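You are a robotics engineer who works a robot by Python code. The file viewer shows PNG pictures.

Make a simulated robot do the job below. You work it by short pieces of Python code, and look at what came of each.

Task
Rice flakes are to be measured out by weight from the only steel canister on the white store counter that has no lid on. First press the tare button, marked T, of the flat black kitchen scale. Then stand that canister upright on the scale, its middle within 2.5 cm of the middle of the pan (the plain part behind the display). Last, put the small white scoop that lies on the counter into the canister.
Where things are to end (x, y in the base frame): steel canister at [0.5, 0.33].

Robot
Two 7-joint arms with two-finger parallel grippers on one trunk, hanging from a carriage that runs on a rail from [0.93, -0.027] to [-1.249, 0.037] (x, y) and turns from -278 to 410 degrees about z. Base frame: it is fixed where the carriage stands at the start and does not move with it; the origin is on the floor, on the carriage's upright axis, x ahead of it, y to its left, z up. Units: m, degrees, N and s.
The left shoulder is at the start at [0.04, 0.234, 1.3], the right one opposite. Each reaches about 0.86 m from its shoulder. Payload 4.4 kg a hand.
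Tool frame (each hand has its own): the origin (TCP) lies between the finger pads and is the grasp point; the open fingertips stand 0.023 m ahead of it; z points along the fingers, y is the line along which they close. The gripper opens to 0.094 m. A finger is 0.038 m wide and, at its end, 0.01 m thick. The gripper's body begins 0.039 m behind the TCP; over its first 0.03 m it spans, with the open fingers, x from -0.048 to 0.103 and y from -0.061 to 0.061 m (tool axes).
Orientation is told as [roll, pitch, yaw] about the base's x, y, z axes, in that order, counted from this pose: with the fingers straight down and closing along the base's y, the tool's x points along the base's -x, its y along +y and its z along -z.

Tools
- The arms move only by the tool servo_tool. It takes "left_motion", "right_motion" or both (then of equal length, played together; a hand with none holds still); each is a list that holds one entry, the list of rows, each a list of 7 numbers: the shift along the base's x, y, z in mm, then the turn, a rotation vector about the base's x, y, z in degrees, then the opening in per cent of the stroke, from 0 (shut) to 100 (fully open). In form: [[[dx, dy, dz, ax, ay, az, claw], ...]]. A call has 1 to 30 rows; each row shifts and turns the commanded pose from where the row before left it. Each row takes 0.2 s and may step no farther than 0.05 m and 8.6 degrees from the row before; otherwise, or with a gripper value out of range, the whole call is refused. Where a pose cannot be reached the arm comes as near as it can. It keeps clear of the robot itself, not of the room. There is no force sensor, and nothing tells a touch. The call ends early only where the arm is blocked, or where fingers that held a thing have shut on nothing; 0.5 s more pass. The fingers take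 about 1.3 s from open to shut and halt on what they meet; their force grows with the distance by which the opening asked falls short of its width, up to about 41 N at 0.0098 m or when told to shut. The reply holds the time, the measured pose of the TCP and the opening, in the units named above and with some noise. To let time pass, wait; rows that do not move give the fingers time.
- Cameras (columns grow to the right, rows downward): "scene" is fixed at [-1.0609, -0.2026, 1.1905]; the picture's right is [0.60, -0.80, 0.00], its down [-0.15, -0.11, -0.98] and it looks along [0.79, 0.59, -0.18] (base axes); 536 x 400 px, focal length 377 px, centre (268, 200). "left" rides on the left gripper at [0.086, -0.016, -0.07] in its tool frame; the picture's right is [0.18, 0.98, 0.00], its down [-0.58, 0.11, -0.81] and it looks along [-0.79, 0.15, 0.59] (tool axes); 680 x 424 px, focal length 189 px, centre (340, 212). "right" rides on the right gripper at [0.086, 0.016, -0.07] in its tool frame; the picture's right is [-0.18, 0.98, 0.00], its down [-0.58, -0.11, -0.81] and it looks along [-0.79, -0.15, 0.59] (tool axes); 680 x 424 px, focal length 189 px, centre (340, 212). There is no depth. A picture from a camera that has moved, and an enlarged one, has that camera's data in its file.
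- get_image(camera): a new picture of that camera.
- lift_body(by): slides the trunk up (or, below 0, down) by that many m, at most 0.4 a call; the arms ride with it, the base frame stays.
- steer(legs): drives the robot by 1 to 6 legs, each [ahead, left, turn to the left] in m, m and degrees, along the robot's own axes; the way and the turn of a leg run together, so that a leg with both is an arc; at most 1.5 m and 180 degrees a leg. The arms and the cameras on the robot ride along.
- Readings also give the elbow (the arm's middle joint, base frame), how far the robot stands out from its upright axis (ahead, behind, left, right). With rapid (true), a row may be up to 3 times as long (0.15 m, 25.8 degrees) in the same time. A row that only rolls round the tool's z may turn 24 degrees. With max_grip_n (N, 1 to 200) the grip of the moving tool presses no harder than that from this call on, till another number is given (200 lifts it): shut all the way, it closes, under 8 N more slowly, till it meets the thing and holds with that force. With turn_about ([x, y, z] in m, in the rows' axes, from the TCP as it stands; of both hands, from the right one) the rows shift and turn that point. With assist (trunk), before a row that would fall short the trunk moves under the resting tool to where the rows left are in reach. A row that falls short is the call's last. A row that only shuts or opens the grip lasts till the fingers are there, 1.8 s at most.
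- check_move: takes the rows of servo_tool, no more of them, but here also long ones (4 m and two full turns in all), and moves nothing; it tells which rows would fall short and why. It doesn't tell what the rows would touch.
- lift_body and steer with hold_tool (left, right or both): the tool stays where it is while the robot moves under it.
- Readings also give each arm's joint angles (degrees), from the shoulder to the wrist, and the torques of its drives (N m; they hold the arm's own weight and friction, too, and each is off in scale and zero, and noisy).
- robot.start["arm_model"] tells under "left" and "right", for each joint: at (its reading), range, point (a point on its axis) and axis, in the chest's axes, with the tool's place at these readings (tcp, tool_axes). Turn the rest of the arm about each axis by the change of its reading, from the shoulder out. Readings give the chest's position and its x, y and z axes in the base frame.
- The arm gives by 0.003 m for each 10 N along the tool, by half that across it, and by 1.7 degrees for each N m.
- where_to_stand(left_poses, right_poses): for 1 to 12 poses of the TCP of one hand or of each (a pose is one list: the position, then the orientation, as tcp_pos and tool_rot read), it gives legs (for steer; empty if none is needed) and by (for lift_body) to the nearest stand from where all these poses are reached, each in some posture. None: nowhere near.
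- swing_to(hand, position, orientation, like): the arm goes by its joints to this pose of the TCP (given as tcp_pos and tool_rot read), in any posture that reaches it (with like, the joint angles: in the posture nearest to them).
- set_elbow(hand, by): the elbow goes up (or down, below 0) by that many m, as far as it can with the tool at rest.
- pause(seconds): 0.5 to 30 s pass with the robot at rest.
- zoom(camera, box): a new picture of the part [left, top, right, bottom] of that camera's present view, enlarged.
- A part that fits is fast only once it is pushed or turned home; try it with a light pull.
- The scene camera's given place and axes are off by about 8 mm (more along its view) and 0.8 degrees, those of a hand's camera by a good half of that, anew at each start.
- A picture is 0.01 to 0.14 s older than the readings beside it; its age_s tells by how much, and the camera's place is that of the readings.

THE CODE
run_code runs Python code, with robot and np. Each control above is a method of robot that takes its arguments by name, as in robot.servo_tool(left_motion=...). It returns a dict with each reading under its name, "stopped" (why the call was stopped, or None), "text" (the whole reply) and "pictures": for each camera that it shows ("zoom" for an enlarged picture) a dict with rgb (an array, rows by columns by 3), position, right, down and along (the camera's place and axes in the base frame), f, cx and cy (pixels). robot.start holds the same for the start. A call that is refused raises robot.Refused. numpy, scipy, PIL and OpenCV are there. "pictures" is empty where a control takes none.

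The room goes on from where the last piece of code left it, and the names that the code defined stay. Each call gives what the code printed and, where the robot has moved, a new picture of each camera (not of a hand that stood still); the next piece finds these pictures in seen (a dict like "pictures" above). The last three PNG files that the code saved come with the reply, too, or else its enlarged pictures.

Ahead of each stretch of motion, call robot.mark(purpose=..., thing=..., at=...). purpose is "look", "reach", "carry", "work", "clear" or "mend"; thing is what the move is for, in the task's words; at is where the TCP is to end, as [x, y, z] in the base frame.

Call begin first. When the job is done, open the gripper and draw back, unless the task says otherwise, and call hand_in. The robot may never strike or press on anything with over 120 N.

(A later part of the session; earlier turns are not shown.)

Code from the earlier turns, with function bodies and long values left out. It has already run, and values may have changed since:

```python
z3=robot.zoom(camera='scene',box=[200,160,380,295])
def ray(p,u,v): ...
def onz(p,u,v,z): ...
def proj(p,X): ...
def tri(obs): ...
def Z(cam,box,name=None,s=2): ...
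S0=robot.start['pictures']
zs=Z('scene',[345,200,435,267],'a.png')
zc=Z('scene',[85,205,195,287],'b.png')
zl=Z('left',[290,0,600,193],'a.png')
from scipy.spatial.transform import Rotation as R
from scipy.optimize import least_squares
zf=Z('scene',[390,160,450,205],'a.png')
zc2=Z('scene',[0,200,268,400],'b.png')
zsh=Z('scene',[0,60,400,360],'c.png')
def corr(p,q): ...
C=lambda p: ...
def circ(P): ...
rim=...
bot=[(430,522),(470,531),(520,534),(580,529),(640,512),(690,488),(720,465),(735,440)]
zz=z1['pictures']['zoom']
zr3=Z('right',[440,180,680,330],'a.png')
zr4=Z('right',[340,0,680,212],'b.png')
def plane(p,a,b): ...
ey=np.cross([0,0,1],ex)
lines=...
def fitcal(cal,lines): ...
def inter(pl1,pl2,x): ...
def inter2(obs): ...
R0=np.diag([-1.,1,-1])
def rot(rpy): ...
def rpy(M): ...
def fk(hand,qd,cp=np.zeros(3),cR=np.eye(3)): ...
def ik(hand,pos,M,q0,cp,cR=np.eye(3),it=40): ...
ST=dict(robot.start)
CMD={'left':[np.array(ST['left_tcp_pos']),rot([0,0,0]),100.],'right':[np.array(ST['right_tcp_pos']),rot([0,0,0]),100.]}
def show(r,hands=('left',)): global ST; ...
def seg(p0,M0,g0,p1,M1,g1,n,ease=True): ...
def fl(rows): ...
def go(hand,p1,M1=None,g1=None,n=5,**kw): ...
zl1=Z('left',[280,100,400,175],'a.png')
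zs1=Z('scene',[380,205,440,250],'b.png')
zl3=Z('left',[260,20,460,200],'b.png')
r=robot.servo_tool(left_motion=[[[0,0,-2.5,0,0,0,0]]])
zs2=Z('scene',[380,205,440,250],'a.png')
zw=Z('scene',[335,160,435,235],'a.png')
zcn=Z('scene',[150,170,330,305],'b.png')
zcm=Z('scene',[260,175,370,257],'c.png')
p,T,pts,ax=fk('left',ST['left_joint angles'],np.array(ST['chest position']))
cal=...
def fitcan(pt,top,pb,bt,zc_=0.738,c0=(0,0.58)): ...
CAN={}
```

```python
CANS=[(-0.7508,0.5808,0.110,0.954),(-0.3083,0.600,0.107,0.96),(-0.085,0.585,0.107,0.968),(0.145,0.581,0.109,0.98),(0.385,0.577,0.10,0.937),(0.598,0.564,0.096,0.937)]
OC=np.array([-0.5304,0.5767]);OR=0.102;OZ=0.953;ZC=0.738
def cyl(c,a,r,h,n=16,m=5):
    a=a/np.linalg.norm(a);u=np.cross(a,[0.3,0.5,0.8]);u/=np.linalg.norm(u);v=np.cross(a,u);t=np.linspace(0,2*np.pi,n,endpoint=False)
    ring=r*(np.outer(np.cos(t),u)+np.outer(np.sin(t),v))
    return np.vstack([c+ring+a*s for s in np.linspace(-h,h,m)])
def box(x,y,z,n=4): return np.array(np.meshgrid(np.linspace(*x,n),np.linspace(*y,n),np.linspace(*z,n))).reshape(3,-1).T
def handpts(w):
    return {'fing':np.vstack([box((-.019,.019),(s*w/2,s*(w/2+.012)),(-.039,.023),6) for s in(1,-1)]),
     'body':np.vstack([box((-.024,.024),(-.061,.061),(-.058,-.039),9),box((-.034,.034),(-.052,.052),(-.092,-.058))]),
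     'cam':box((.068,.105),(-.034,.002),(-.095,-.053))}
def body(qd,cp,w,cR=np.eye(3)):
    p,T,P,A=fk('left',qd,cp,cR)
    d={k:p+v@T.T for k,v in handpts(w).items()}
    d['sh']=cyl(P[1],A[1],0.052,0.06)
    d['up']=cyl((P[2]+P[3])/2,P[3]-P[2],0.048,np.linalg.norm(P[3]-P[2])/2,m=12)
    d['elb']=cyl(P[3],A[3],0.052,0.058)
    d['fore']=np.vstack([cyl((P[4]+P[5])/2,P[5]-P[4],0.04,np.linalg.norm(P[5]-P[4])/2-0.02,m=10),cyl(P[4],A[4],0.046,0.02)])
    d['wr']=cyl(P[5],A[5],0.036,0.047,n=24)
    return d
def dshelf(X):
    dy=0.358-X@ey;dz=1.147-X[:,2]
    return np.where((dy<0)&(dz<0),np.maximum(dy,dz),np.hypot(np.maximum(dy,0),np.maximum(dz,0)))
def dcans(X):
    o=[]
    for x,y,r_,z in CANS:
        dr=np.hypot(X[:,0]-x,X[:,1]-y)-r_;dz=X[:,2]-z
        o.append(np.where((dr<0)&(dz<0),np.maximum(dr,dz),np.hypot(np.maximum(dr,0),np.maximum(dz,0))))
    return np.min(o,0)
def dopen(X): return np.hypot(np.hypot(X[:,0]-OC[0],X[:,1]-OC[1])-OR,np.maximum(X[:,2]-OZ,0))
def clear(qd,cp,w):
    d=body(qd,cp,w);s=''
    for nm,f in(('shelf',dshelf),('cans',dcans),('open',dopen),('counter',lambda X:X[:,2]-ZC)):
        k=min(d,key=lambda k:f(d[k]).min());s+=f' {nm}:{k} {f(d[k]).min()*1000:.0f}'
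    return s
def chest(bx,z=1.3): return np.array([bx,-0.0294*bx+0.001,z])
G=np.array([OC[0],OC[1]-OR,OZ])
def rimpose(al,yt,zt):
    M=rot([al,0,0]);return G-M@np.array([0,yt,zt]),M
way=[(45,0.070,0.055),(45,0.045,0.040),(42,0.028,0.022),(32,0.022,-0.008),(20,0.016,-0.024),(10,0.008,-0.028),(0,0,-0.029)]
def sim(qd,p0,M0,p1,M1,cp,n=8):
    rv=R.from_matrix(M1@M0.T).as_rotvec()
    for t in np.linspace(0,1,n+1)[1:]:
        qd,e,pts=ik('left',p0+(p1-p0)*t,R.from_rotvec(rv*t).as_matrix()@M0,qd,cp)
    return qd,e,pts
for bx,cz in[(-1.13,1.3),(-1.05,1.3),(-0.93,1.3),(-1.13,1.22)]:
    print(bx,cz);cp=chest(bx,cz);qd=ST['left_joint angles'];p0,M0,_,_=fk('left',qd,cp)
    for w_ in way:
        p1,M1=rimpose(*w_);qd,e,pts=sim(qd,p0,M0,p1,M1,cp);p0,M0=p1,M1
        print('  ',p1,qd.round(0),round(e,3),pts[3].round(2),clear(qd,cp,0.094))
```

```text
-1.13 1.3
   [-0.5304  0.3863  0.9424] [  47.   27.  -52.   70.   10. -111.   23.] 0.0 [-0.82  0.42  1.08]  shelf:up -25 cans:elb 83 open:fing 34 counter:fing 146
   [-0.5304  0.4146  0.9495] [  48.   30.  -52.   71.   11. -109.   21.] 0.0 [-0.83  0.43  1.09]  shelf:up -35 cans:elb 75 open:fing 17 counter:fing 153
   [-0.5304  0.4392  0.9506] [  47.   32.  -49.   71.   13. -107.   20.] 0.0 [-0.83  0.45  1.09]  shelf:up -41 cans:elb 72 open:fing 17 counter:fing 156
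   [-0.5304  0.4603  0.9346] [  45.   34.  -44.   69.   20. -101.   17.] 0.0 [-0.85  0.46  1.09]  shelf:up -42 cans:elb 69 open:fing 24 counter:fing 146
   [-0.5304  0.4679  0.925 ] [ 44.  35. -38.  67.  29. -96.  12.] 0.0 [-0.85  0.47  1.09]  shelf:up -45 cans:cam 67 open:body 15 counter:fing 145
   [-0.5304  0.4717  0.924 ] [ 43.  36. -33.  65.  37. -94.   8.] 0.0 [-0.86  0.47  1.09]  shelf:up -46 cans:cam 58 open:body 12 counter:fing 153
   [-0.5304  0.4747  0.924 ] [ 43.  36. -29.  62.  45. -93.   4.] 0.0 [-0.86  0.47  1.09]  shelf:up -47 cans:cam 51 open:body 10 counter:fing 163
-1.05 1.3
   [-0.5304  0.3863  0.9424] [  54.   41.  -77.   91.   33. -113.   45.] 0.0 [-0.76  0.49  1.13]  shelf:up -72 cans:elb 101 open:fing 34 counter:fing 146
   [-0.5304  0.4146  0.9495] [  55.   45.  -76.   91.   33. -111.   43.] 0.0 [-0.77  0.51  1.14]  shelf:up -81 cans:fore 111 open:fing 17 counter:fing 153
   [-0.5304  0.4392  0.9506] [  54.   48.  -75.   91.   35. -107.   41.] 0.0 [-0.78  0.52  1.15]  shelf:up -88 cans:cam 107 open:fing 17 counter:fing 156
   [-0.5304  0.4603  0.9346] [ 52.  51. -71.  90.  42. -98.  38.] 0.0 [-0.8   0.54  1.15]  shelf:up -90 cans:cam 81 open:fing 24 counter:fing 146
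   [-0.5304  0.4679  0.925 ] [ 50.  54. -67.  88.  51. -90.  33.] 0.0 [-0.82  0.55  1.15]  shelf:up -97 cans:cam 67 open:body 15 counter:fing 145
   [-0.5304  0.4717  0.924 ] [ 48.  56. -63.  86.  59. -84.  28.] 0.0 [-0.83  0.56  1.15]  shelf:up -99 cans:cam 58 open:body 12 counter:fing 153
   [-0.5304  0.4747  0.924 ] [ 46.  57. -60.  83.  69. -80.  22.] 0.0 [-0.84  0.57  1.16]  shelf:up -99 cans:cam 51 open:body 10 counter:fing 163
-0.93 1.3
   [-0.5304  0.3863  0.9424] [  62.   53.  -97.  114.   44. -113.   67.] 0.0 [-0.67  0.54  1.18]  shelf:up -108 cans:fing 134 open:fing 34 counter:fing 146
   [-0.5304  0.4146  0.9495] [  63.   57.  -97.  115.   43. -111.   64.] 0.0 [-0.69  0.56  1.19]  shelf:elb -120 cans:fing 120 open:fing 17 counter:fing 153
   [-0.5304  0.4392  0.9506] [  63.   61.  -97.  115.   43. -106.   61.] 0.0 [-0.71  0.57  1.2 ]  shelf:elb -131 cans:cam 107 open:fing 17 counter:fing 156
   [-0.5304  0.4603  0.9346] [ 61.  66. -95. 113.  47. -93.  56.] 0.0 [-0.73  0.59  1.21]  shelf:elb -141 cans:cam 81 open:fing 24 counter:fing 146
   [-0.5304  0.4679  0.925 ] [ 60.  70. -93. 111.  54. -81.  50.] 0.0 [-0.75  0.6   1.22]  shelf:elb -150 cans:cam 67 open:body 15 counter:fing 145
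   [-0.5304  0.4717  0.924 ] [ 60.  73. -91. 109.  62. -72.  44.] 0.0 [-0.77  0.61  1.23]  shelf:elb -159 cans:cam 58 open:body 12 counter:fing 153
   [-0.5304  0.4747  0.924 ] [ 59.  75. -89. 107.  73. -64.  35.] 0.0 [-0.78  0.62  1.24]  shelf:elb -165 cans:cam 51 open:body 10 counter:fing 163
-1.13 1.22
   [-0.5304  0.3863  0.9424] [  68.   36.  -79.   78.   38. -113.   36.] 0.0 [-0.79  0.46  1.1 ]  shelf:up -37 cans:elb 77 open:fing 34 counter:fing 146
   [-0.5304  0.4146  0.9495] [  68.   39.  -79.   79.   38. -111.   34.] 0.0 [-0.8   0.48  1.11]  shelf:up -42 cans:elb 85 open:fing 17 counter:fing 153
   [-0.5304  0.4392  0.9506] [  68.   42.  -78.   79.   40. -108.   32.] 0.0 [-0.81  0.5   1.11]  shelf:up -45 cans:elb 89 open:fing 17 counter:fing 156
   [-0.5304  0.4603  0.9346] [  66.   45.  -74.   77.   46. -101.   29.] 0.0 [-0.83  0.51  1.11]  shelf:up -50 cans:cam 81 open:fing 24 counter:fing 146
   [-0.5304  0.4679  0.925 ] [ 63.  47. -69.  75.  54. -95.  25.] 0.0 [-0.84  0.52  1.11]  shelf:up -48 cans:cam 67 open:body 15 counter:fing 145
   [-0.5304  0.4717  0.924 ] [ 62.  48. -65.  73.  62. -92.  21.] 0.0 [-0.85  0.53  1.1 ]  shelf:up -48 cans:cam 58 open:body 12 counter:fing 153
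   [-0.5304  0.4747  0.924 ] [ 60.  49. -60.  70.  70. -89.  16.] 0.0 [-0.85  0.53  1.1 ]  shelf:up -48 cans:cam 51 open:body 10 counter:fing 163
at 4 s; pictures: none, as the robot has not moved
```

```python
def oncyl(p,u,v,c,r_):
    o,d=ray(p,u,v);a=d[:2]@d[:2];b=2*d[:2]@(o[:2]-c);cc=(o[:2]-c)@(o[:2]-c)-r_**2
    t=(-b-np.sqrt(b*b-4*a*cc))/2/a;X=o+t*d;return X,np.degrees(np.arctan2(X[1]-c[1],X[0]-c[0]))
print('frill',oncyl(C(zc),730/2,460/2,OC,0.105),oncyl(C(zc),880/2,560/2,OC,0.107),'bead',oncyl(C(zc),500/2,510/2,OC,0.104))
def Rz(a): return R.from_euler('z',a,degrees=True).as_matrix()
def sim(hand,qd,p0,M0,p1,M1,cp,cR,n=15):
    rv=R.from_matrix(M1@M0.T).as_rotvec()
    for t in np.linspace(0,1,n+1)[1:]:
        qd,e,pts=ik(hand,p0+(p1-p0)*t,R.from_rotvec(rv*t).as_matrix()@M0,qd,cp,cR)
    return qd,e,pts
def body(hand,qd,cp,cR,w):
    p,T,P,A=fk(hand,qd,cp,cR);sg=np.array([1,1 if hand=='left' else -1,1])
    d={k:p+(v*sg)@T.T for k,v in handpts(w).items()}
    d['sh']=cyl(P[1],A[1],0.052,0.06)
    d['up']=cyl((P[2]+P[3])/2,P[3]-P[2],0.048,np.linalg.norm(P[3]-P[2])/2,m=12)
    d['elb']=cyl(P[3],A[3],0.052,0.058)
    d['fore']=np.vstack([cyl((P[4]+P[5])/2,P[5]-P[4],0.04,np.linalg.norm(P[5]-P[4])/2-0.02,m=10),cyl(P[4],A[4],0.046,0.02)])
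    d['wr']=cyl(P[5],A[5],0.036,0.047,n=24)
    return d
def clear(hand,qd,cp,cR,w):
    d=body(hand,qd,cp,cR,w);s=''
    for nm,f in(('shelf',dshelf),('cans',dcans),('open',dopen),('counter',lambda X:X[:,2]-ZC)):
        k=min(d,key=lambda k:f(d[k]).min());s+=f' {nm}:{k} {f(d[k]).min()*1000:.0f}'
    return s
YAW=-8
def rimpose(al,yt,zt):
    G=np.r_[OC,OZ]+Rz(YAW)@[0,-OR,0]
    M=rot([al,0,YAW]);return G-M@np.array([0,yt,zt]),M
def run(hand,qd,poses,cp,cR,w=0.094):
    p0,M0,_,_=fk(hand,qd,cp,cR)
    for p1,M1 in poses:
        p1=np.array(p1);qd,e,pts=sim(hand,qd,p0,M0,p1,M1,cp,cR);p0,M0=p1,M1
        print('  ',hand[0],p1.round(3),qd.round(0),round(e,3),pts[3].round(2),clear(hand,qd,cp,cR,w))
    return qd
cp=chest(0,1.37)
ql=run('left',ST['left_joint angles'],[([0.39,0.225,0.87],rot([0,0,-49])),([0.22,0.22,0.89],rot([0,0,-98]))],cp,Rz(0))
qr=run('right',ST['right_joint angles'],[([0.41,-0.06,1.11],rot([0,0,20])),([0.24,-0.17,0.90],rot([0,0,42]))],cp,Rz(0))
for h in(15,30,45,60,75,90): print(h,clear('left',ql,cp,Rz(h),0.094),'|',clear('right',qr,cp,Rz(h),0.094))
ql2=run('left',ql,[rimpose(*w_) for w_ in way]+[([-0.53,0.30,0.935],rot([0,0,YAW])),([-0.45,0.25,0.965],rot([0,0,YAW])),([-0.25,0.24,0.965],rot([0,0,YAW])),([-0.1,0.235,0.965],rot([0,0,YAW]))],cp,Rz(90))
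```

```text
frill (array([-0.5453,  0.4728,  0.9251]), np.float64(-98.1688134431474)) (array([-0.5032,  0.4732,  0.8883]), np.float64(-75.26530237196954)) bead (array([-0.5928,  0.4935,  0.9222]), np.float64(-126.84048264406341))
   l [0.39  0.225 0.87 ] [ 16.  37. -47. 103.  37. -87.  -4.] 0.0 [0.15 0.44 1.08]  shelf:up -52 cans:elb 38 open:elb 527 counter:fing 109
   l [0.22 0.22 0.89] [  8.  52. -64. 128.  28. -83. -30.] 0.0 [0.09 0.51 1.12]  shelf:up -89 cans:fore 61 open:elb 473 counter:fing 129
   r [ 0.41 -0.06  1.11] [  81.   28.  -97.  117. -102.   84. -110.] 0.0 [ 0.38 -0.38  1.31]  shelf:body 340 cans:fing 499 open:sh 907 counter:fing 349
   r [ 0.24 -0.17  0.9 ] [  59.   41. -121.  127. -143.   69. -119.] 0.0 [ 0.29 -0.46  1.2 ]  shelf:wr 481 cans:body 584 open:sh 904 counter:fing 139
15  shelf:up -90 cans:fore 77 open:elb 342 counter:fing 129 |  shelf:wr 406 cans:body 526 open:body 889 counter:fing 139
30  shelf:up -77 cans:fore 72 open:elb 234 counter:fing 129 |  shelf:wr 327 cans:body 461 open:body 854 counter:fing 139
45  shelf:up -51 cans:cam 83 open:elb 181 counter:fing 129 |  shelf:wr 252 cans:wr 391 open:body 809 counter:fing 139
60  shelf:elb -13 cans:body 115 open:elb 186 counter:fing 129 |  shelf:wr 185 cans:wr 315 open:body 755 counter:fing 139
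75  shelf:wr 75 cans:body 151 open:elb 238 counter:fing 129 |  shelf:elb 106 cans:wr 247 open:body 692 counter:fing 139
90  shelf:wr 113 cans:body 216 open:cam 296 counter:fing 129 |  shelf:elb -22 cans:body 174 open:body 625 counter:fing 139
   l [-0.557  0.388  0.942] [-13.  81. -33.  96. -10.  -5.  -3.] 0.0 [-0.6   0.05  1.29]  shelf:wr 87 cans:fing 117 open:fing 34 counter:fing 146
   l [-0.553  0.416  0.949] [ 11.  82. -56.  94.   2.  -5. -12.] 0.0 [-0.6   0.07  1.29]  shelf:wr 58 cans:cam 102 open:fing 17 counter:fing 153
   l [-0.55   0.441  0.951] [ 42.  80. -88.  92.  26.  -7. -31.] 0.0 [-0.6  0.1  1.3]  shelf:wr 28 cans:cam 83 open:fing 17 counter:fing 156
   l [-0.547  0.461  0.935] [  74.   74. -123.   87.   64.  -10.  -61.] 0.0 [-0.59  0.16  1.32]  shelf:fore 8 cans:cam 59 open:fing 24 counter:fing 146
   l [-0.546  0.469  0.925] [  79.   68. -129.   82.   89.  -21.  -80.] 0.0 [-0.57  0.2   1.32]  shelf:fore -17 cans:cam 46 open:body 15 counter:fing 145
   l [-0.545  0.473  0.924] [  80.   64. -128.   77.   97.  -33.  -86.] 0.0 [-0.56  0.22  1.32]  shelf:fore -33 cans:cam 40 open:body 12 counter:fing 153
   l [-0.545  0.476  0.924] [  80.   60. -128.   72.  102.  -44.  -90.] 0.0 [-0.55  0.24  1.32]  shelf:fore -47 cans:cam 34 open:body 10 counter:fing 163
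   l [-0.53   0.3    0.935] [  87.   84. -137.  105.   73.  -42.  -70.] 0.0 [-0.6   0.1   1.34]  shelf:wr 39 cans:cam 182 open:body 113 counter:fing 174
   l [-0.45   0.25   0.965] [  88.   89. -137.  124.   57.  -51.  -51.] 0.0 [-0.61  0.07  1.35]  shelf:wr 64 cans:fing 209 open:fing 173 counter:fing 204
   l [-0.25   0.24   0.965] [  74.   57. -131.  138.   40.  -65.   -1.] 0.0 [-0.53  0.25  1.29]  shelf:elb 43 cans:fing 196 open:cam 272 counter:fing 204
   l [-0.1    0.235  0.965] [  67.   29. -120.  133.   46.  -77.   17.] 0.0 [-0.39  0.35  1.22]  shelf:elb -54 cans:fing 183 open:elb 244 counter:fing 204
at 4 s; pictures: none, as the robot has not moved
```

```python
YAW=-14
def postures(hand,p,M,cp,cR,seeds):
    out=[]
    for s in seeds:
        qd,e,pts=ik(hand,np.array(p),M,s,cp,cR,it=200)
        if e<1e-3: out.append(qd);print(qd.round(0),pts[3].round(2))
    return out
cp=chest(0,1.37)
PL=[0.27,0.25,0.90];ML=rot([0,0,-90+YAW])
o=postures('left',PL,ML,cp,Rz(0),[[-10,j2,j3,100,0,-90,-100] for j2,j3 in[(0,0),(5,0),(10,0)]])
ql=o[0]
for t in np.linspace(0,1,6):
    qq=np.array(ST['left_joint angles'])*(1-t)+ql*t;print(fk('left',qq,cp)[0].round(3),clear('left',qq,cp,Rz(0),0.0))
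for h in(15,30,45,60,75,90): print(h,clear('left',ql,cp,Rz(h),0.0))
ql2=run('left',ql,[rimpose(*w_) for w_ in way]+[([-0.55,0.30,0.935],rot([0,0,YAW])),([-0.45,0.25,0.965],rot([0,0,YAW])),([-0.25,0.24,0.965],rot([0,0,YAW])),([-0.1,0.235,0.965],rot([0,0,YAW]))],cp,Rz(90))
```

```text
[ -19.    3.    1.  124.    3. -105. -103.] [-0.05  0.25  1.01]
[ -19.    4.   -0.  124.    4. -105. -102.] [-0.05  0.26  1.01]
[ -19.    5.   -1.  124.    5. -105. -100.] [-0.05  0.27  1.01]
[0.553 0.229 0.852]  shelf:up -6 cans:elb 128 open:sh 624 counter:fing 91
[0.502 0.192 0.846]  shelf:up 13 cans:elb 95 open:up 608 counter:fing 84
[0.45  0.178 0.851]  shelf:up 29 cans:elb 97 open:up 573 counter:fing 88
[0.397 0.186 0.862]  shelf:up 42 cans:elb 129 open:elb 514 counter:fing 99
[0.337 0.212 0.877]  shelf:up 53 cans:elb 151 open:elb 456 counter:fing 115
[0.27 0.25 0.9 ]  shelf:up 66 cans:cam 141 open:elb 404 counter:fing 139
15  shelf:wr 49 cans:cam 57 open:elb 364 counter:fing 139
30  shelf:wr 49 cans:cam 33 open:elb 359 counter:fing 139
45  shelf:wr 49 cans:cam 28 open:elb 372 counter:fing 139
60  shelf:wr 49 cans:body 59 open:cam 287 counter:fing 139
75  shelf:wr 53 cans:body 102 open:cam 232 counter:fing 139
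90  shelf:wr 91 cans:body 162 open:cam 230 counter:fing 139
   l [-0.576  0.392  0.942] [  -8.   24.   39.   90.   59.  -69. -143.] 0.0 [-0.41  0.02  1.04]  shelf:wr 73 cans:cam 102 open:fing 34 counter:fing 146
   l [-0.57   0.419  0.949] [  -4.   25.   36.   89.   56.  -69. -141.] 0.0 [-0.41  0.04  1.04]  shelf:wr 49 cans:cam 82 open:fing 17 counter:fing 153
   l [-0.564  0.443  0.951] [  -0.   26.   32.   87.   52.  -71. -137.] 0.0 [-0.41  0.06  1.04]  shelf:wr 28 cans:cam 66 open:fing 17 counter:fing 156
   l [-0.559  0.464  0.935] [   4.   28.   26.   83.   44.  -75. -132.] 0.0 [-0.42  0.09  1.05]  shelf:wr 25 cans:cam 43 open:fing 24 counter:fing 146
   l [-0.557  0.471  0.925] [   9.   31.   19.   78.   37.  -82. -126.] 0.0 [-0.43  0.12  1.06]  shelf:wr 25 cans:cam 32 open:body 15 counter:fing 145
   l [-0.556  0.475  0.924] [  14.   32.   13.   74.   33.  -88. -123.] 0.0 [-0.44  0.14  1.07]  shelf:wr 23 cans:cam 28 open:body 12 counter:fing 153
   l [-0.555  0.478  0.924] [  19.   33.    8.   69.   28.  -95. -121.] 0.0 [-0.44  0.17  1.09]  shelf:fore 23 cans:cam 26 open:body 10 counter:fing 163
   l [-0.55   0.3    0.935] [ -15.   33.   26.  102.   36. -100. -119.] 0.0 [-0.45 -0.01  1.07]  shelf:wr 44 cans:cam 166 open:body 114 counter:fing 174
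   l [-0.45   0.25   0.965] [ -23.   25.   25.  124.   33. -108. -109.] 0.0 [-0.4  -0.07  1.05]  shelf:wr 82 cans:fing 210 open:fing 174 counter:fing 204
   l [-0.25   0.24   0.965] [ -20.   20.   -8.  138.   17. -113.  -82.] 0.0 [-0.36 -0.05  1.03]  shelf:wr 77 cans:fing 196 open:cam 264 counter:fing 204
   l [-0.1    0.235  0.965] [   6.   26.  -55.  133.   22. -113.  -39.] 0.0 [-0.38  0.09  1.03]  shelf:wr 69 cans:fing 182 open:elb 334 counter:fing 204
at 4 s; pictures: none, as the robot has not moved
```

```python
cp=chest(0,1.30);YAW=-12
PL=[0.26,0.21,0.84];OL=[0,0,-90+YAW]
ql=postures('left',PL,rot(OL),cp,Rz(0),[[-15,0,-5,120,0,-100,-100]])[0]
q0=run('left',ST['left_joint angles'],[([0.55,0.229,0.81],R0)],cp,Rz(0),0)
for t in np.linspace(0,1,6):
    qq=q0*(1-t)+ql*t;print(fk('left',qq,cp)[0].round(3),clear('left',qq,cp,Rz(0),0.0))
for h in(15,30,45,60,75,90): print(h,clear('left',ql,cp,Rz(h),0.0))
ql2=run('left',ql,[rimpose(*w_) for w_ in way]+[([-0.55,0.30,0.935],rot([0,0,YAW])),([-0.45,0.25,0.965],rot([0,0,YAW])),([-0.22,0.24,0.965],rot([0,0,YAW]))],cp,Rz(90))
PR=[0.27,-0.27,0.87];ORR=[0,-35,45]
qr=postures('right',PR,rot(ORR),cp,Rz(0),[[-15,20,5,120,-10,80,-20]])[0]
for t in np.linspace(0,1,6):
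    qq=np.array(ST['right_joint angles'])*(1-t)+qr*t
    A_=np.vstack(list(body('right',qq,cp,Rz(0),.094).values()));B_=np.vstack(list(body('left',ql,cp,Rz(0),0).values()))
    from scipy.spatial import cKDTree
    print(fk('right',qq,cp)[0].round(3),cKDTree(A_).query(B_)[0].min().round(3))
for h in(60,75,90): print(h,clear('right',qr,cp,Rz(h),0.094))
def handcam(hand,p,M):
    s=1 if hand=='left' else -1
    return dict(position=p+M@[0.086,-0.016*s,-0.07],right=M@[0.184*s,0.983,0],down=M@[-0.582,0.109*s,-0.806],along=M@[-0.792,0.148*s,0.592],f=188.7,cx=340,cy=212)
hc=handcam('right',*fk('right',qr,cp,Rz(90))[:2]);print(hc['position'],proj(hc,[[-0.55,0.48,1.13],[-0.53,0.48,0.95],[-0.53,0.48,0.74],[0.11,0.29,0.74],[-0.2,0.35,0.76]]))
```

```text
[ -20.   -0.   -5.  127.   -2. -107.  -98.] [-0.06  0.23  0.94]
   l [0.55  0.229 0.81 ] [ 31.  20. -36.  71.  33. -89.  24.] 0.0 [0.25 0.35 1.01]  shelf:up 8 cans:elb 80 open:sh 585 counter:fing 49
[0.55  0.229 0.81 ]  shelf:up 8 cans:elb 80 open:sh 585 counter:fing 49
[0.495 0.186 0.799]  shelf:up 26 cans:elb 76 open:up 582 counter:fing 37
[0.441 0.165 0.799]  shelf:up 42 cans:elb 98 open:up 556 counter:fing 36
[0.385 0.163 0.807]  shelf:up 54 cans:elb 138 open:elb 513 counter:fing 44
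[0.325 0.18  0.82 ]  shelf:up 64 cans:elb 161 open:elb 457 counter:fing 58
[0.26 0.21 0.84]  shelf:sh 69 cans:cam 172 open:elb 407 counter:fing 79
15  shelf:sh 55 cans:cam 99 open:elb 373 counter:fing 79
30  shelf:sh 62 cans:cam 68 open:elb 373 counter:fing 79
45  shelf:sh 88 cans:cam 69 open:elb 396 counter:fing 79
60  shelf:wr 109 cans:cam 81 open:cam 327 counter:fing 79
75  shelf:wr 115 cans:body 111 open:cam 273 counter:fing 79
90  shelf:wr 141 cans:body 176 open:cam 263 counter:fing 79
   l [-0.57   0.39   0.942] [  -7.   25.   42.  101.   56.  -77. -133.] 0.0 [-0.41  0.02  0.97]  shelf:wr 76 cans:fing 108 open:fing 34 counter:fing 146
   l [-0.564  0.418  0.949] [  -4.   26.   39.  100.   54.  -77. -131.] 0.0 [-0.41  0.05  0.97]  shelf:wr 52 cans:cam 89 open:fing 17 counter:fing 153
   l [-0.559  0.442  0.951] [   0.   27.   35.   97.   50.  -79. -128.] 0.0 [-0.42  0.07  0.98]  shelf:wr 31 cans:cam 72 open:fing 17 counter:fing 156
   l [-0.555  0.463  0.935] [   5.   30.   27.   93.   44.  -83. -123.] 0.0 [-0.43  0.09  0.99]  shelf:wr 27 cans:cam 48 open:fing 24 counter:fing 146
   l [-0.553  0.47   0.925] [   9.   33.   20.   88.   38.  -91. -119.] 0.0 [-0.45  0.12  1.  ]  shelf:wr 26 cans:cam 36 open:body 15 counter:fing 145
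   l [-0.552  0.474  0.924] [  14.   35.   14.   84.   35.  -98. -117.] 0.0 [-0.46  0.14  1.02]  shelf:wr 24 cans:cam 31 open:body 12 counter:fing 153
   l [-0.552  0.477  0.924] [  19.   37.    8.   79.   32. -105. -115.] 0.0 [-0.46  0.17  1.03]  shelf:wr 25 cans:cam 28 open:body 10 counter:fing 163
   l [-0.55   0.3    0.935] [ -14.   35.   31.  110.   40. -110. -114.] 0.0 [-0.46 -0.    1.01]  shelf:wr 46 cans:cam 169 open:body 114 counter:fing 174
   l [-0.45   0.25   0.965] [ -25.   36.   27.  132.   46. -113.  -95.] 0.0 [-0.46 -0.06  1.02]  shelf:wr 83 cans:fing 209 open:fing 173 counter:fing 204
   l [-0.22   0.24   0.965] [   3.   42.  -35.  142.   41. -113.  -43.] 0.025 [-0.47  0.08  1.01]  shelf:wr 49 cans:body 183 open:cam 264 counter:fing 187
[-18.  66. -34. 130.  27. -37.  13.] [ 0.01 -0.57  1.13]
[0.566 0.053 1.222] 0.314
[0.504 0.072 1.135] 0.212
[0.486 0.027 1.105] 0.2
[ 0.483 -0.076  1.038] 0.28
[ 0.417 -0.188  0.938] 0.318
[ 0.27 -0.27  0.87] 0.366
60  shelf:wr 312 cans:fing 336 open:fing 854 counter:fing 102
75  shelf:wr 219 cans:fing 231 open:fing 785 counter:fing 102
90  shelf:wr 145 cans:fing 161 open:fing 706 counter:fing 102
[0.3379 0.1815 0.878 ] [[479.7648 265.944 ]
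 [472.171  221.9162]
 [465.5462 169.9872]
 [426.7319  93.0785]
 [471.485  154.9892]]
at 4 s; pictures: none, as the robot has not moved
```

```python
def wrist_for(hand,q4,M,seed):
    s=least_squares(lambda w:R.from_matrix(fk(hand,np.r_[q4,w])[1]@M.T).as_rotvec(),seed);return np.r_[q4,s.x]
qr=wrist_for('right',[-22,12,0,122],rot([0,-30,35]),[-20.,80.,20.])
PR,MR,_,_=fk('right',qr,cp);print(qr,PR,rpy(MR))
for t in np.linspace(0,1,9):
    qq=np.array(ST['right_joint angles'])*(1-t)+qr*t
    A_=np.vstack(list(body('right',qq,cp,Rz(0),.094).values()));B_=np.vstack(list(body('left',ql,cp,Rz(0),0).values()))
    print(fk('right',qq,cp)[0].round(3),cKDTree(A_).query(B_)[0].min().round(3),clear('right',qq,cp,Rz(0),.094))
for h in(60,75,90): print(h,clear('right',qr,cp,Rz(h),0.094))
hc=handcam('right',*fk('right',qr,cp,Rz(90))[:2]);print(hc['position'],proj(hc,[[-0.55,0.48,1.13],[-0.53,0.48,0.95],[-0.53,0.48,0.74],[0.11,0.29,0.74],[-0.2,0.35,0.76]]))
print('far wall',onz(S0['right'],330,163,0.0),onz(S0['left'],240,163,0.0))
```

```text
[-22.      12.       0.     122.      25.7473 -73.0263 -29.5778] [ 0.323  -0.2344  0.8311] [ -0. -30.  35.]
[0.566 0.053 1.222] 0.314  shelf:body 226 cans:fing 442 open:sh 888 counter:fing 461
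[0.501 0.141 1.19 ] 0.224  shelf:fing 141 cans:fing 376 open:sh 882 counter:fing 397
[0.471 0.177 1.221] 0.204  shelf:fing 118 cans:fing 383 open:sh 878 counter:elb 350
[0.498 0.152 1.251] 0.247  shelf:fing 158 cans:fing 422 open:sh 877 counter:elb 269
[0.553 0.077 1.227] 0.255  shelf:fing 233 cans:fing 447 open:sh 876 counter:elb 205
[ 0.585 -0.02   1.137] 0.259  shelf:fing 332 cans:fing 479 open:sh 876 counter:elb 160
[ 0.556 -0.111  1.011] 0.289  shelf:fing 446 cans:fing 535 open:sh 878 counter:elb 136
[ 0.462 -0.184  0.898] 0.318  shelf:body 533 cans:fing 606 open:elb 862 counter:fing 105
[ 0.323 -0.234  0.831] 0.345  shelf:sh 537 cans:fing 651 open:elb 825 counter:fing 64
60  shelf:wr 266 cans:fing 283 open:fing 820 counter:fing 64
75  shelf:wr 200 cans:fing 180 open:fing 737 counter:fing 64
90  shelf:wr 157 cans:fing 126 open:fing 647 counter:fing 64
[0.2851 0.2251 0.8488] [[562.651  308.8837]
 [546.6231 248.6245]
 [532.098  181.7617]
 [491.7753  79.6767]
 [549.4106 164.3233]]
far wall [ 1.4974 -0.208   0.    ] [ 1.4633 -0.2853  0.    ]
at 4 s; pictures: none, as the robot has not moved
```

```python
for qr in ([-15,15,-10,120,-152,92,-120],[0,22,-35,125,-150,92,-112],[10,25,-50,130,-148,92,-112]):
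    qr=np.array(qr,float);PR,MR,pts,_=fk('right',qr,cp);print(qr,PR,rpy(MR),pts[3])
    for t in np.linspace(0,1,7):
        qq=np.array(ST['right_joint angles'])*(1-t)+qr*t
        A_=np.vstack(list(body('right',qq,cp,Rz(0),.094).values()));B_=np.vstack(list(body('left',ql,cp,Rz(0),0).values()))
        print('  ',fk('right',qq,cp)[0].round(3),cKDTree(A_).query(B_)[0].min().round(3))
    print(clear('right',qr,cp,Rz(90),0.094))
    hc=handcam('right',*fk('right',qr,cp,Rz(90))[:2]);print(hc['position'],proj(hc,[[-0.55,0.48,1.13],[-0.53,0.48,0.95],[-0.53,0.48,0.74],[0.11,0.29,0.74],[-0.2,0.35,0.76]]).round(0).tolist())
```

```text
[ -15.   15.  -10.  120. -152.   92. -120.] [ 0.3024 -0.1894  0.8259] [ 16.915    8.4815 -40.436 ] [-0.0242 -0.3251  0.9413]
   [0.566 0.053 1.222] 0.314
   [0.532 0.07  1.134] 0.241
   [0.499 0.068 1.066] 0.187
   [0.47  0.042 1.003] 0.156
   [ 0.436 -0.011  0.939] 0.161
   [ 0.383 -0.09   0.874] 0.208
   [ 0.302 -0.189  0.826] 0.286
 shelf:wr 137 cans:fing 114 open:fing 603 counter:fing 46
[0.1459 0.2434 0.9095] [[-29.0, 371.0], [-243.0, 591.0], [-2366.0, 2845.0], [359.0, 40.0], [2825.0, -2939.0]]
[   0.   22.  -35.  125. -150.   92. -112.] [ 0.3144 -0.0878  0.8838] [ 21.4837   2.3785 -21.2533] [ 0.0657 -0.3571  0.9461]
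   [0.566 0.053 1.222] 0.314
   [0.535 0.056 1.131] 0.238
   [0.496 0.052 1.058] 0.178
   [0.455 0.037 0.999] 0.141
   [0.413 0.009 0.95 ] 0.134
   [ 0.367 -0.033  0.911] 0.145
   [ 0.314 -0.088  0.884] 0.189
 shelf:wr 86 cans:wr 122 open:fing 506 counter:fing 102
[0.0688 0.2342 0.9583] [[-2042.0, 722.0], [2038.0, -520.0], [829.0, -165.0], [260.0, 111.0], [579.0, -82.0]]
[  10.   25.  -50.  130. -148.   92. -112.] [ 0.2913 -0.0423  0.9201] [23.0114 -3.2809 -5.265 ] [ 0.1205 -0.37    0.9593]
   [0.566 0.053 1.222] 0.314
   [0.534 0.05  1.131] 0.237
   [0.492 0.044 1.057] 0.174
   [0.444 0.033 1.   ] 0.139
   [0.393 0.016 0.959] 0.112
   [ 0.342 -0.01   0.933] 0.114
   [ 0.291 -0.042  0.92 ] 0.145
 shelf:wr 55 cans:body 156 open:fing 472 counter:fing 137
[0.0476 0.2017 0.9857] [[1101.0, 175.0], [747.0, 101.0], [581.0, 59.0], [222.0, 116.0], [464.0, 59.0]]
at 4 s; pictures: none, as the robot has not moved
```

```python
robot.mark(purpose='clear',thing='tare button of the kitchen scale',at=[0.548,0.222,0.815])
r=robot.servo_tool(left_motion=[[[0,0,12,0,0,0,0],[-5,-7,25,0,0,0,0]]]);show(r)
robot.mark(purpose='reach',thing='steel canister with no lid',at=PL)
r=robot.swing_to(hand='left',position=PL,orientation=OL,like=[float(x) for x in ql]);show(r)
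zb2=Z('scene',[385,222,425,252],'a.png')
```

```text
stopped None clock 4.8 base [-0.0002, -0.0004, -0.1] chest [-0.0004, 0.0009, 1.2999] out [0.616, 0.094, 0.427, 0.304]
left {'tcp_pos': [0.5443, 0.223, 0.8148], 'tool_rot': [0.1, 0.0, 0.0], 'gripper_width': 0.0004, 'joint angles': [30.5, 20.0, -35.8, 73.2, 32.2, -89.8, 25.3], 'joint torques': [16.69, 2.49, 3.6, 6.03, 0.14, 0.17, -0.03], 'elbow': [0.2434, 0.3441, 1.0054]}
stopped None clock 7.7 base [-0.0002, -0.0004, -0.1] chest [-0.0005, 0.0009, 1.2998] out [0.616, 0.126, 0.326, 0.304]
left {'tcp_pos': [0.2579, 0.211, 0.8411], 'tool_rot': [-0.2, -0.1, -102.3], 'gripper_width': 0.0004, 'joint angles': [-20.0, 2.4, -6.0, 127.1, 0.2, -107.0, -95.7], 'joint torques': [1.4, -0.14, -1.27, 6.7, -0.13, 0.08, 0.06], 'elbow': [-0.0568, 0.2448, 0.9389]}
at 8 s; pictures: scene, left, a.png
```

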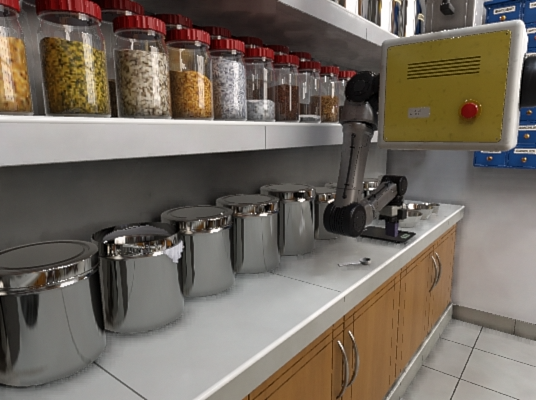

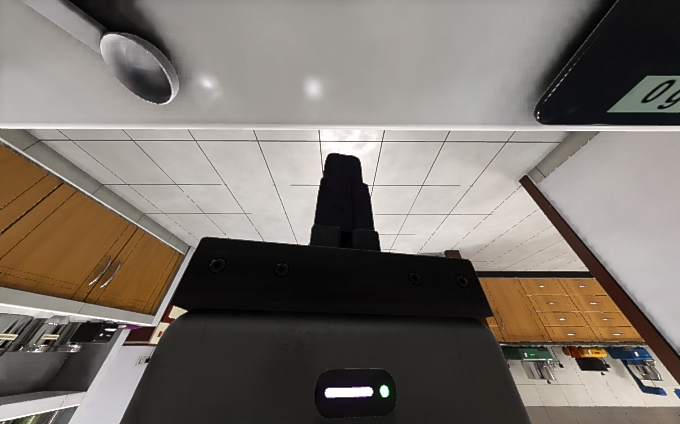

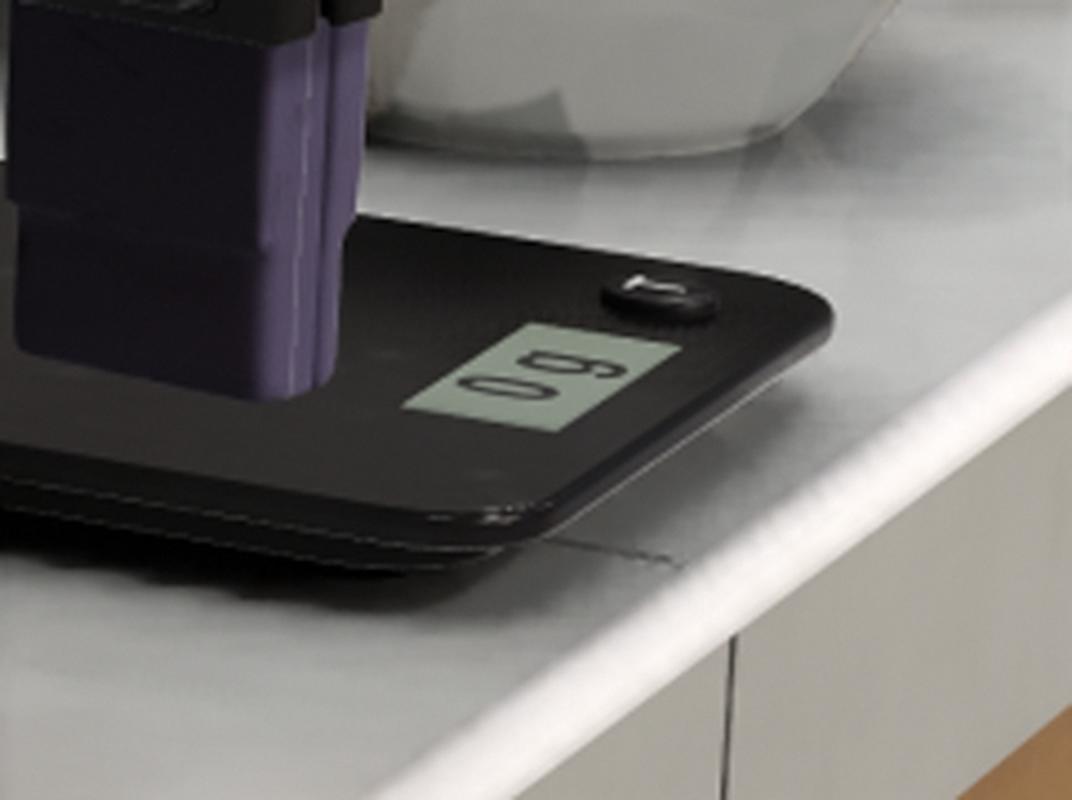

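```python
L2=seen['left'];zl4=Z('left',[0,0,200,125]);zl5=Z('left',[480,0,680,135])
print('scoop',onz(L2,138,70,0.757),onz(L2,55,8,0.748),'scale',onz(L2,535,112,0.755),onz(L2,615,5,0.755))
qr=wrist_for('right',[-22,12,0,126],rot([0,-25,42]),[20.,-80.,-30.])
PR,MR,_,_=fk('right',qr,cp);print(qr,PR,rpy(MR),clear('right',qr,cp,Rz(90),0.094))
robot.mark(purpose='reach',thing='small white scoop',at=[float(x) for x in PR])
r=robot.swing_to(hand='right',position=[float(x) for x in PR],orientation=[0,-25,42],like=[float(x) for x in qr]);show(r,('right',))
if r['stopped'] is None and np.abs(np.array(r['right_joint angles'])-qr)[:4].max()<12:
    robot.mark(purpose='reach',thing='steel canister with no lid',at=[-0.21,0.26,0.84])
    r=robot.steer(legs=[[0,0,90]]);show(r,('left','right'))
```

```text
scoop [0.124 0.256 0.757] [0.0943 0.2845 0.748 ] scale [0.4166 0.2188 0.755 ] [0.414  0.2773 0.755 ]
[-22.      12.       0.     126.      25.491  -82.5792 -34.0477] [ 0.3047 -0.2309  0.8469] [ -0. -25.  42.]  shelf:wr 141 cans:fing 134 open:fing 656 counter:fing 80
stopped None clock 12.8 base [-0.0002, -0.0004, -0.1] chest [-0.0004, 0.001, 1.2998] out [0.362, 0.133, 0.326, 0.375]
right {'tcp_pos': [0.3031, -0.2312, 0.8459], 'tool_rot': [-0.1, -24.9, 42.2], 'gripper_width': 0.094, 'joint angles': [-22.0, 12.3, -0.5, 126.1, 25.4, -82.5, -33.6], 'joint torques': [1.26, 4.24, 5.23, 7.24, 0.35, 0.68, -0.4], 'elbow': [-0.0669, -0.3147, 0.9526]}
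stopped None clock 16.9 base [-0.0004, 0.0007, 90.7] chest [-0.0005, 0.0009, 1.2998] out [0.363, 0.132, 0.326, 0.375]
left {'tcp_pos': [-0.2128, 0.2568, 0.8406], 'tool_rot': [-0.1, 0.0, -11.4], 'gripper_width': 0.0004, 'joint angles': [-19.9, 2.4, -6.0, 127.0, 0.3, -107.0, -95.5], 'joint torques': [1.18, 0.08, -1.69, 6.85, -0.16, 0.04, -0.01], 'elbow': [-0.2453, -0.0581, 0.9359]}
right {'tcp_pos': [0.2279, 0.3067, 0.846], 'tool_rot': [-0.1, -24.9, 132.9], 'gripper_width': 0.094, 'joint angles': [-21.9, 12.4, -0.5, 126.0, 25.4, -82.5, -33.7], 'joint torques': [1.01, 4.24, 4.6, 7.55, 0.34, 0.65, -0.37], 'elbow': [0.3119, -0.0648, 0.9496]}
at 17 s; pictures: scene, right, left, 039_zoom.png, 040_zoom.png
```

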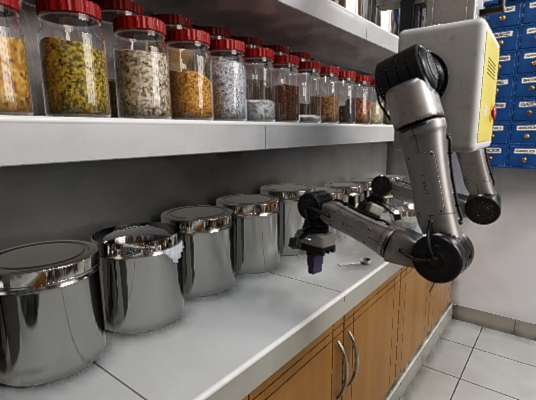

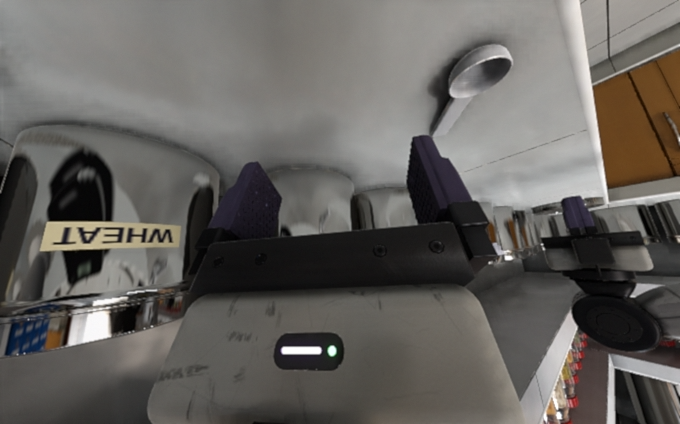

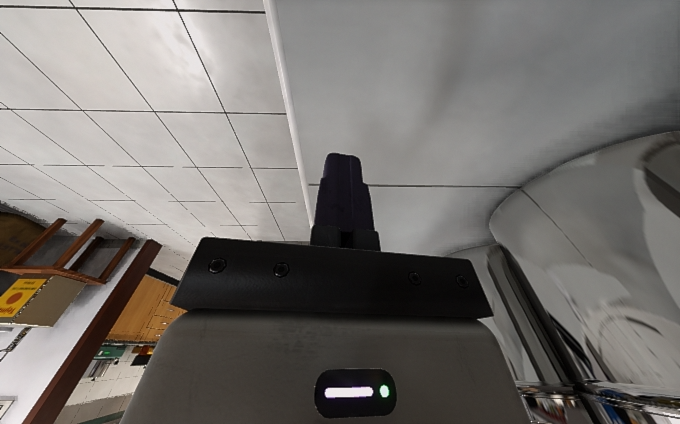

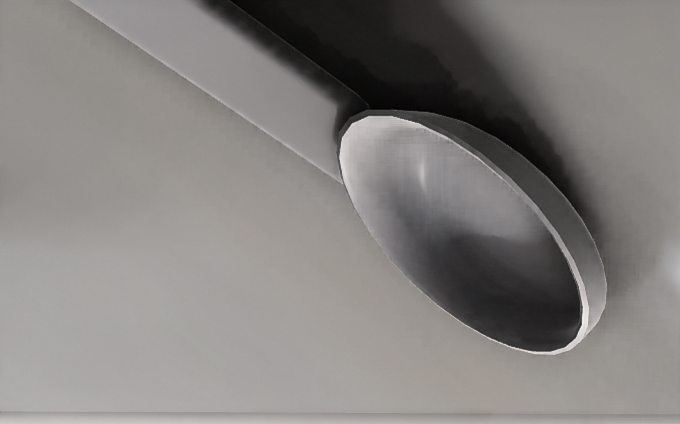

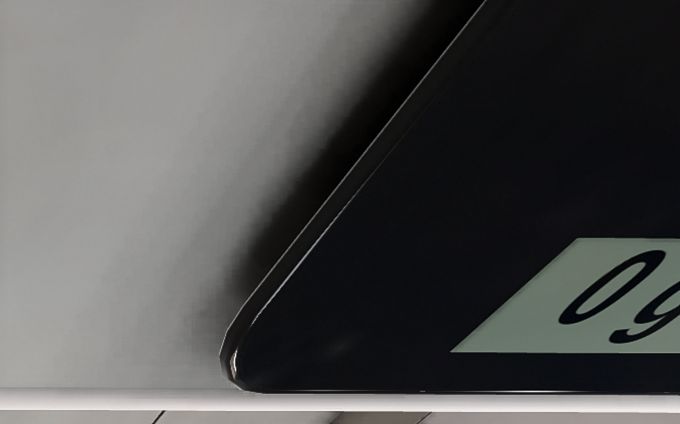

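```python
R3=seen['right'];L3=seen['left']
zr5=Z('right',[480,290,680,424],'a.png')
zr6=Z('right',[460,170,620,290],'b.png')
zr7=Z('right',[390,35,560,145],'c.png')
zs5=Z('scene',[280,225,380,300])
```

```text
at 17 s; pictures: a.png, b.png, c.png
```

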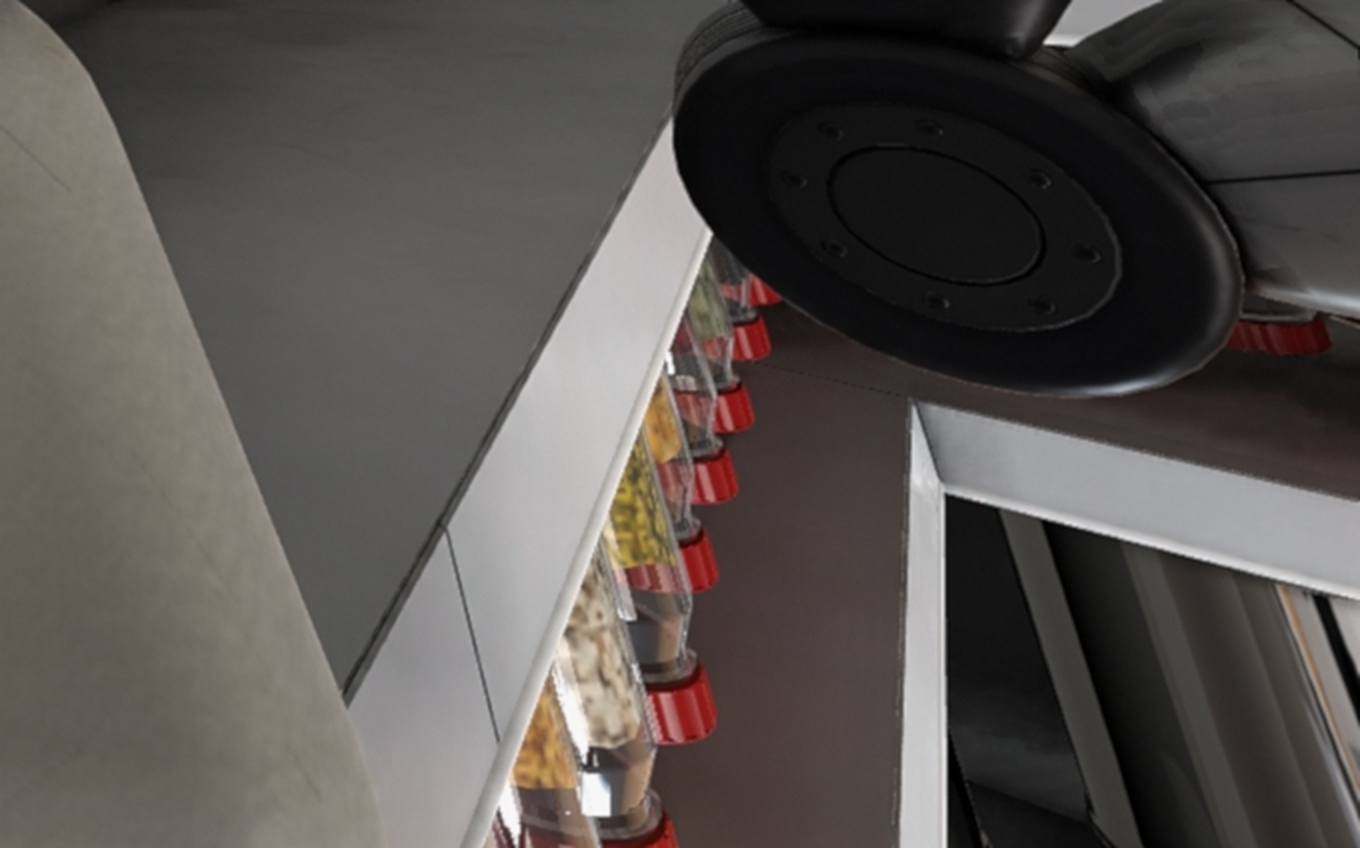

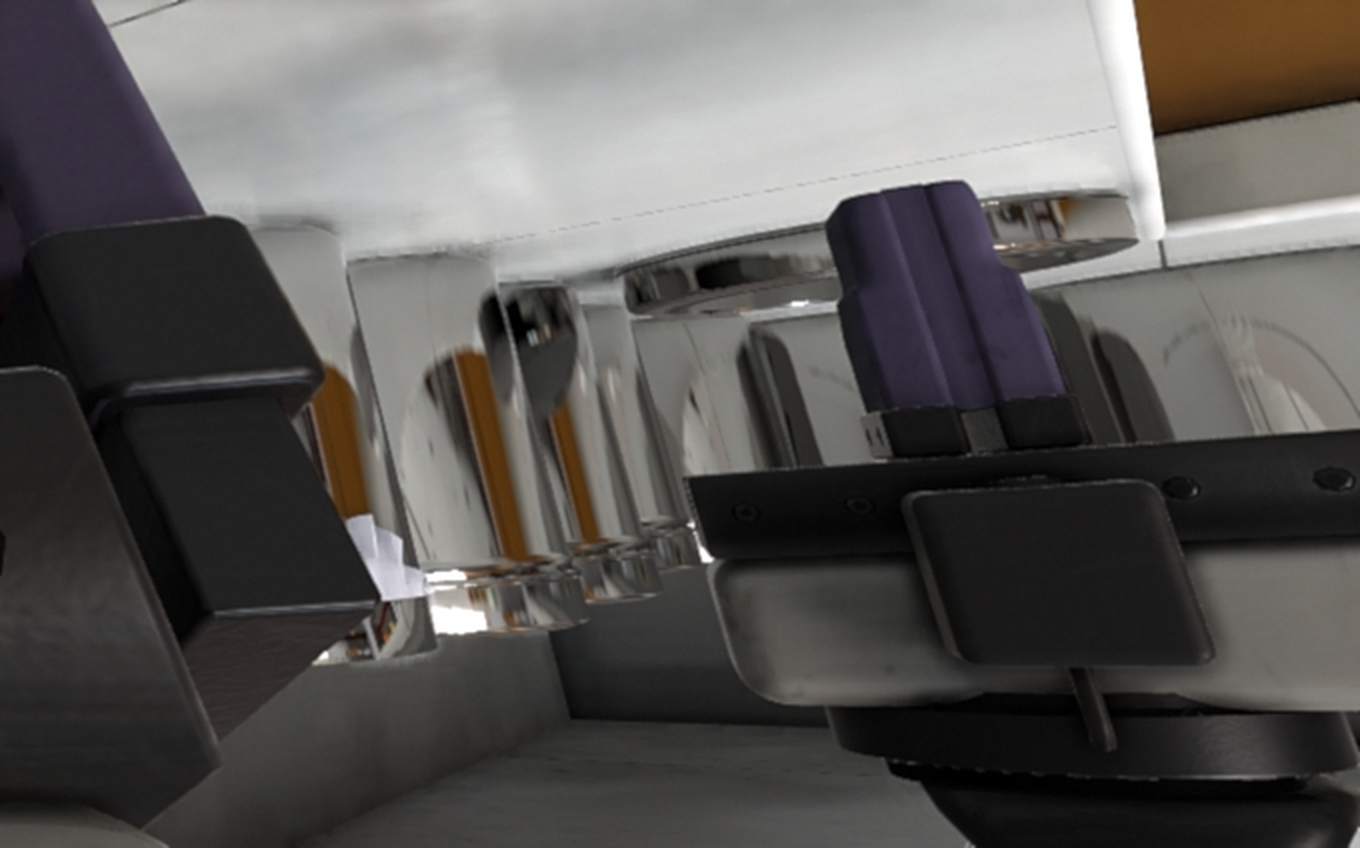

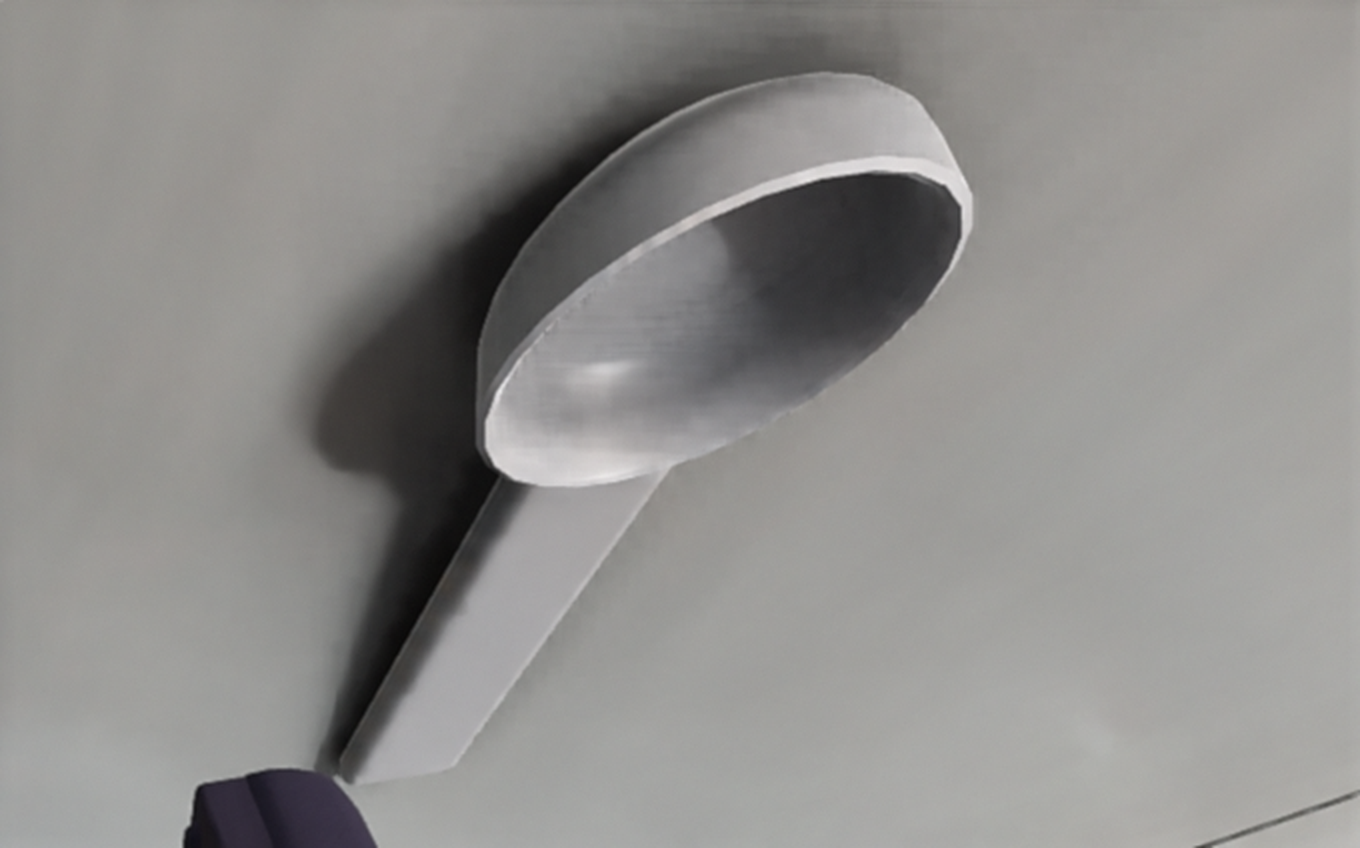

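```python
print('joint low',tri([(zr5,447/2,531/2),(C(zsh),707/2,238/2)]))
print('shelf low',inter2([(zr3,1072,2),(zr3,370,478),(C(zsh),0,284),(C(zsh),707,238),(zr5,447,531),(zr5,665,130)]))
Lp=np.array(ST['left_tcp_pos']);LM=rot(ST['left_tool_rot'])
print('left tip in right cam',proj(zr6,Lp+LM@[-0.018,0,0.023])*2,'seen (902,187)')
print('rim front in right cam',proj(zr6,[OC[0]-0.102*0.36,OC[1]-0.102*0.93,0.953])*2,'seen (438,648)')
print('frill tip',tri([(zr6,360/2,516/2),(C(zc),882/2,560/2)]))
cp=np.array(ST['chest position']);cR=np.array(ST['chest axes']).T;print(cR)
way=[(45,0.080,0.065),(45,0.050,0.040),(42,0.028,0.022),(32,0.022,-0.008),(20,0.016,-0.024),(10,0.008,-0.028),(0,0,-0.029)]
ql2=run('left',ST['left_joint angles'],[([-0.42,0.29,0.90],rot([25,0,YAW]))]+[rimpose(*w_) for w_ in way],cp,cR)
```

```text
joint low (array([-0.2683,  0.379 ,  1.146 ]), [array([0.5, 1. ]), array([-0.1,  0.2])])
shelf low [0.     0.3682 1.1458]
left tip in right cam [917.9042 197.0947] seen (902,187)
rim front in right cam [413.4489 647.9969] seen (438,648)
frill tip (array([-0.5041,  0.4711,  0.8873]), [array([-0.4,  1.6]), array([0.5, 3.2])])
[[-0.0111 -0.9999  0.0001]
 [ 0.9999 -0.0111  0.    ]
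 [ 0.      0.0001  1.    ]]
   l [-0.42  0.29  0.9 ] [ -24.   16.   28.  127.   36.  -87. -113.] 0.0 [-0.35 -0.08  0.96]  shelf:wr 132 cans:fing 158 open:fing 143 counter:fing 116
   l [-0.573  0.377  0.942] [ -11.   27.   40.  102.   59.  -75. -131.] 0.0 [-0.42 -0.    0.98]  shelf:wr 87 cans:fing 114 open:fing 47 counter:fing 146
   l [-0.565  0.415  0.946] [  -6.   28.   36.   99.   56.  -74. -129.] 0.0 [-0.43  0.03  0.98]  shelf:wr 58 cans:cam 90 open:fing 17 counter:fing 150
   l [-0.559  0.442  0.951] [  -1.   30.   31.   97.   52.  -76. -125.] 0.0 [-0.44  0.06  0.98]  shelf:wr 32 cans:cam 72 open:fing 17 counter:fing 156
   l [-0.555  0.463  0.935] [   4.   33.   24.   92.   46.  -81. -121.] 0.0 [-0.45  0.09  0.99]  shelf:wr 28 cans:cam 48 open:fing 24 counter:fing 146
   l [-0.553  0.47   0.925] [   9.   36.   16.   88.   41.  -89. -117.] 0.0 [-0.46  0.11  1.01]  shelf:wr 27 cans:cam 36 open:body 15 counter:fing 145
   l [-0.552  0.474  0.924] [  14.   38.   10.   84.   38.  -96. -114.] 0.0 [-0.47  0.14  1.02]  shelf:wr 24 cans:cam 31 open:body 12 counter:fing 153
   l [-0.552  0.477  0.924] [  20.   39.    4.   79.   35. -103. -113.] 0.0 [-0.47  0.16  1.04]  shelf:wr 25 cans:cam 28 open:body 10 counter:fing 163
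at 17 s; pictures: none, as the robot has not moved
```

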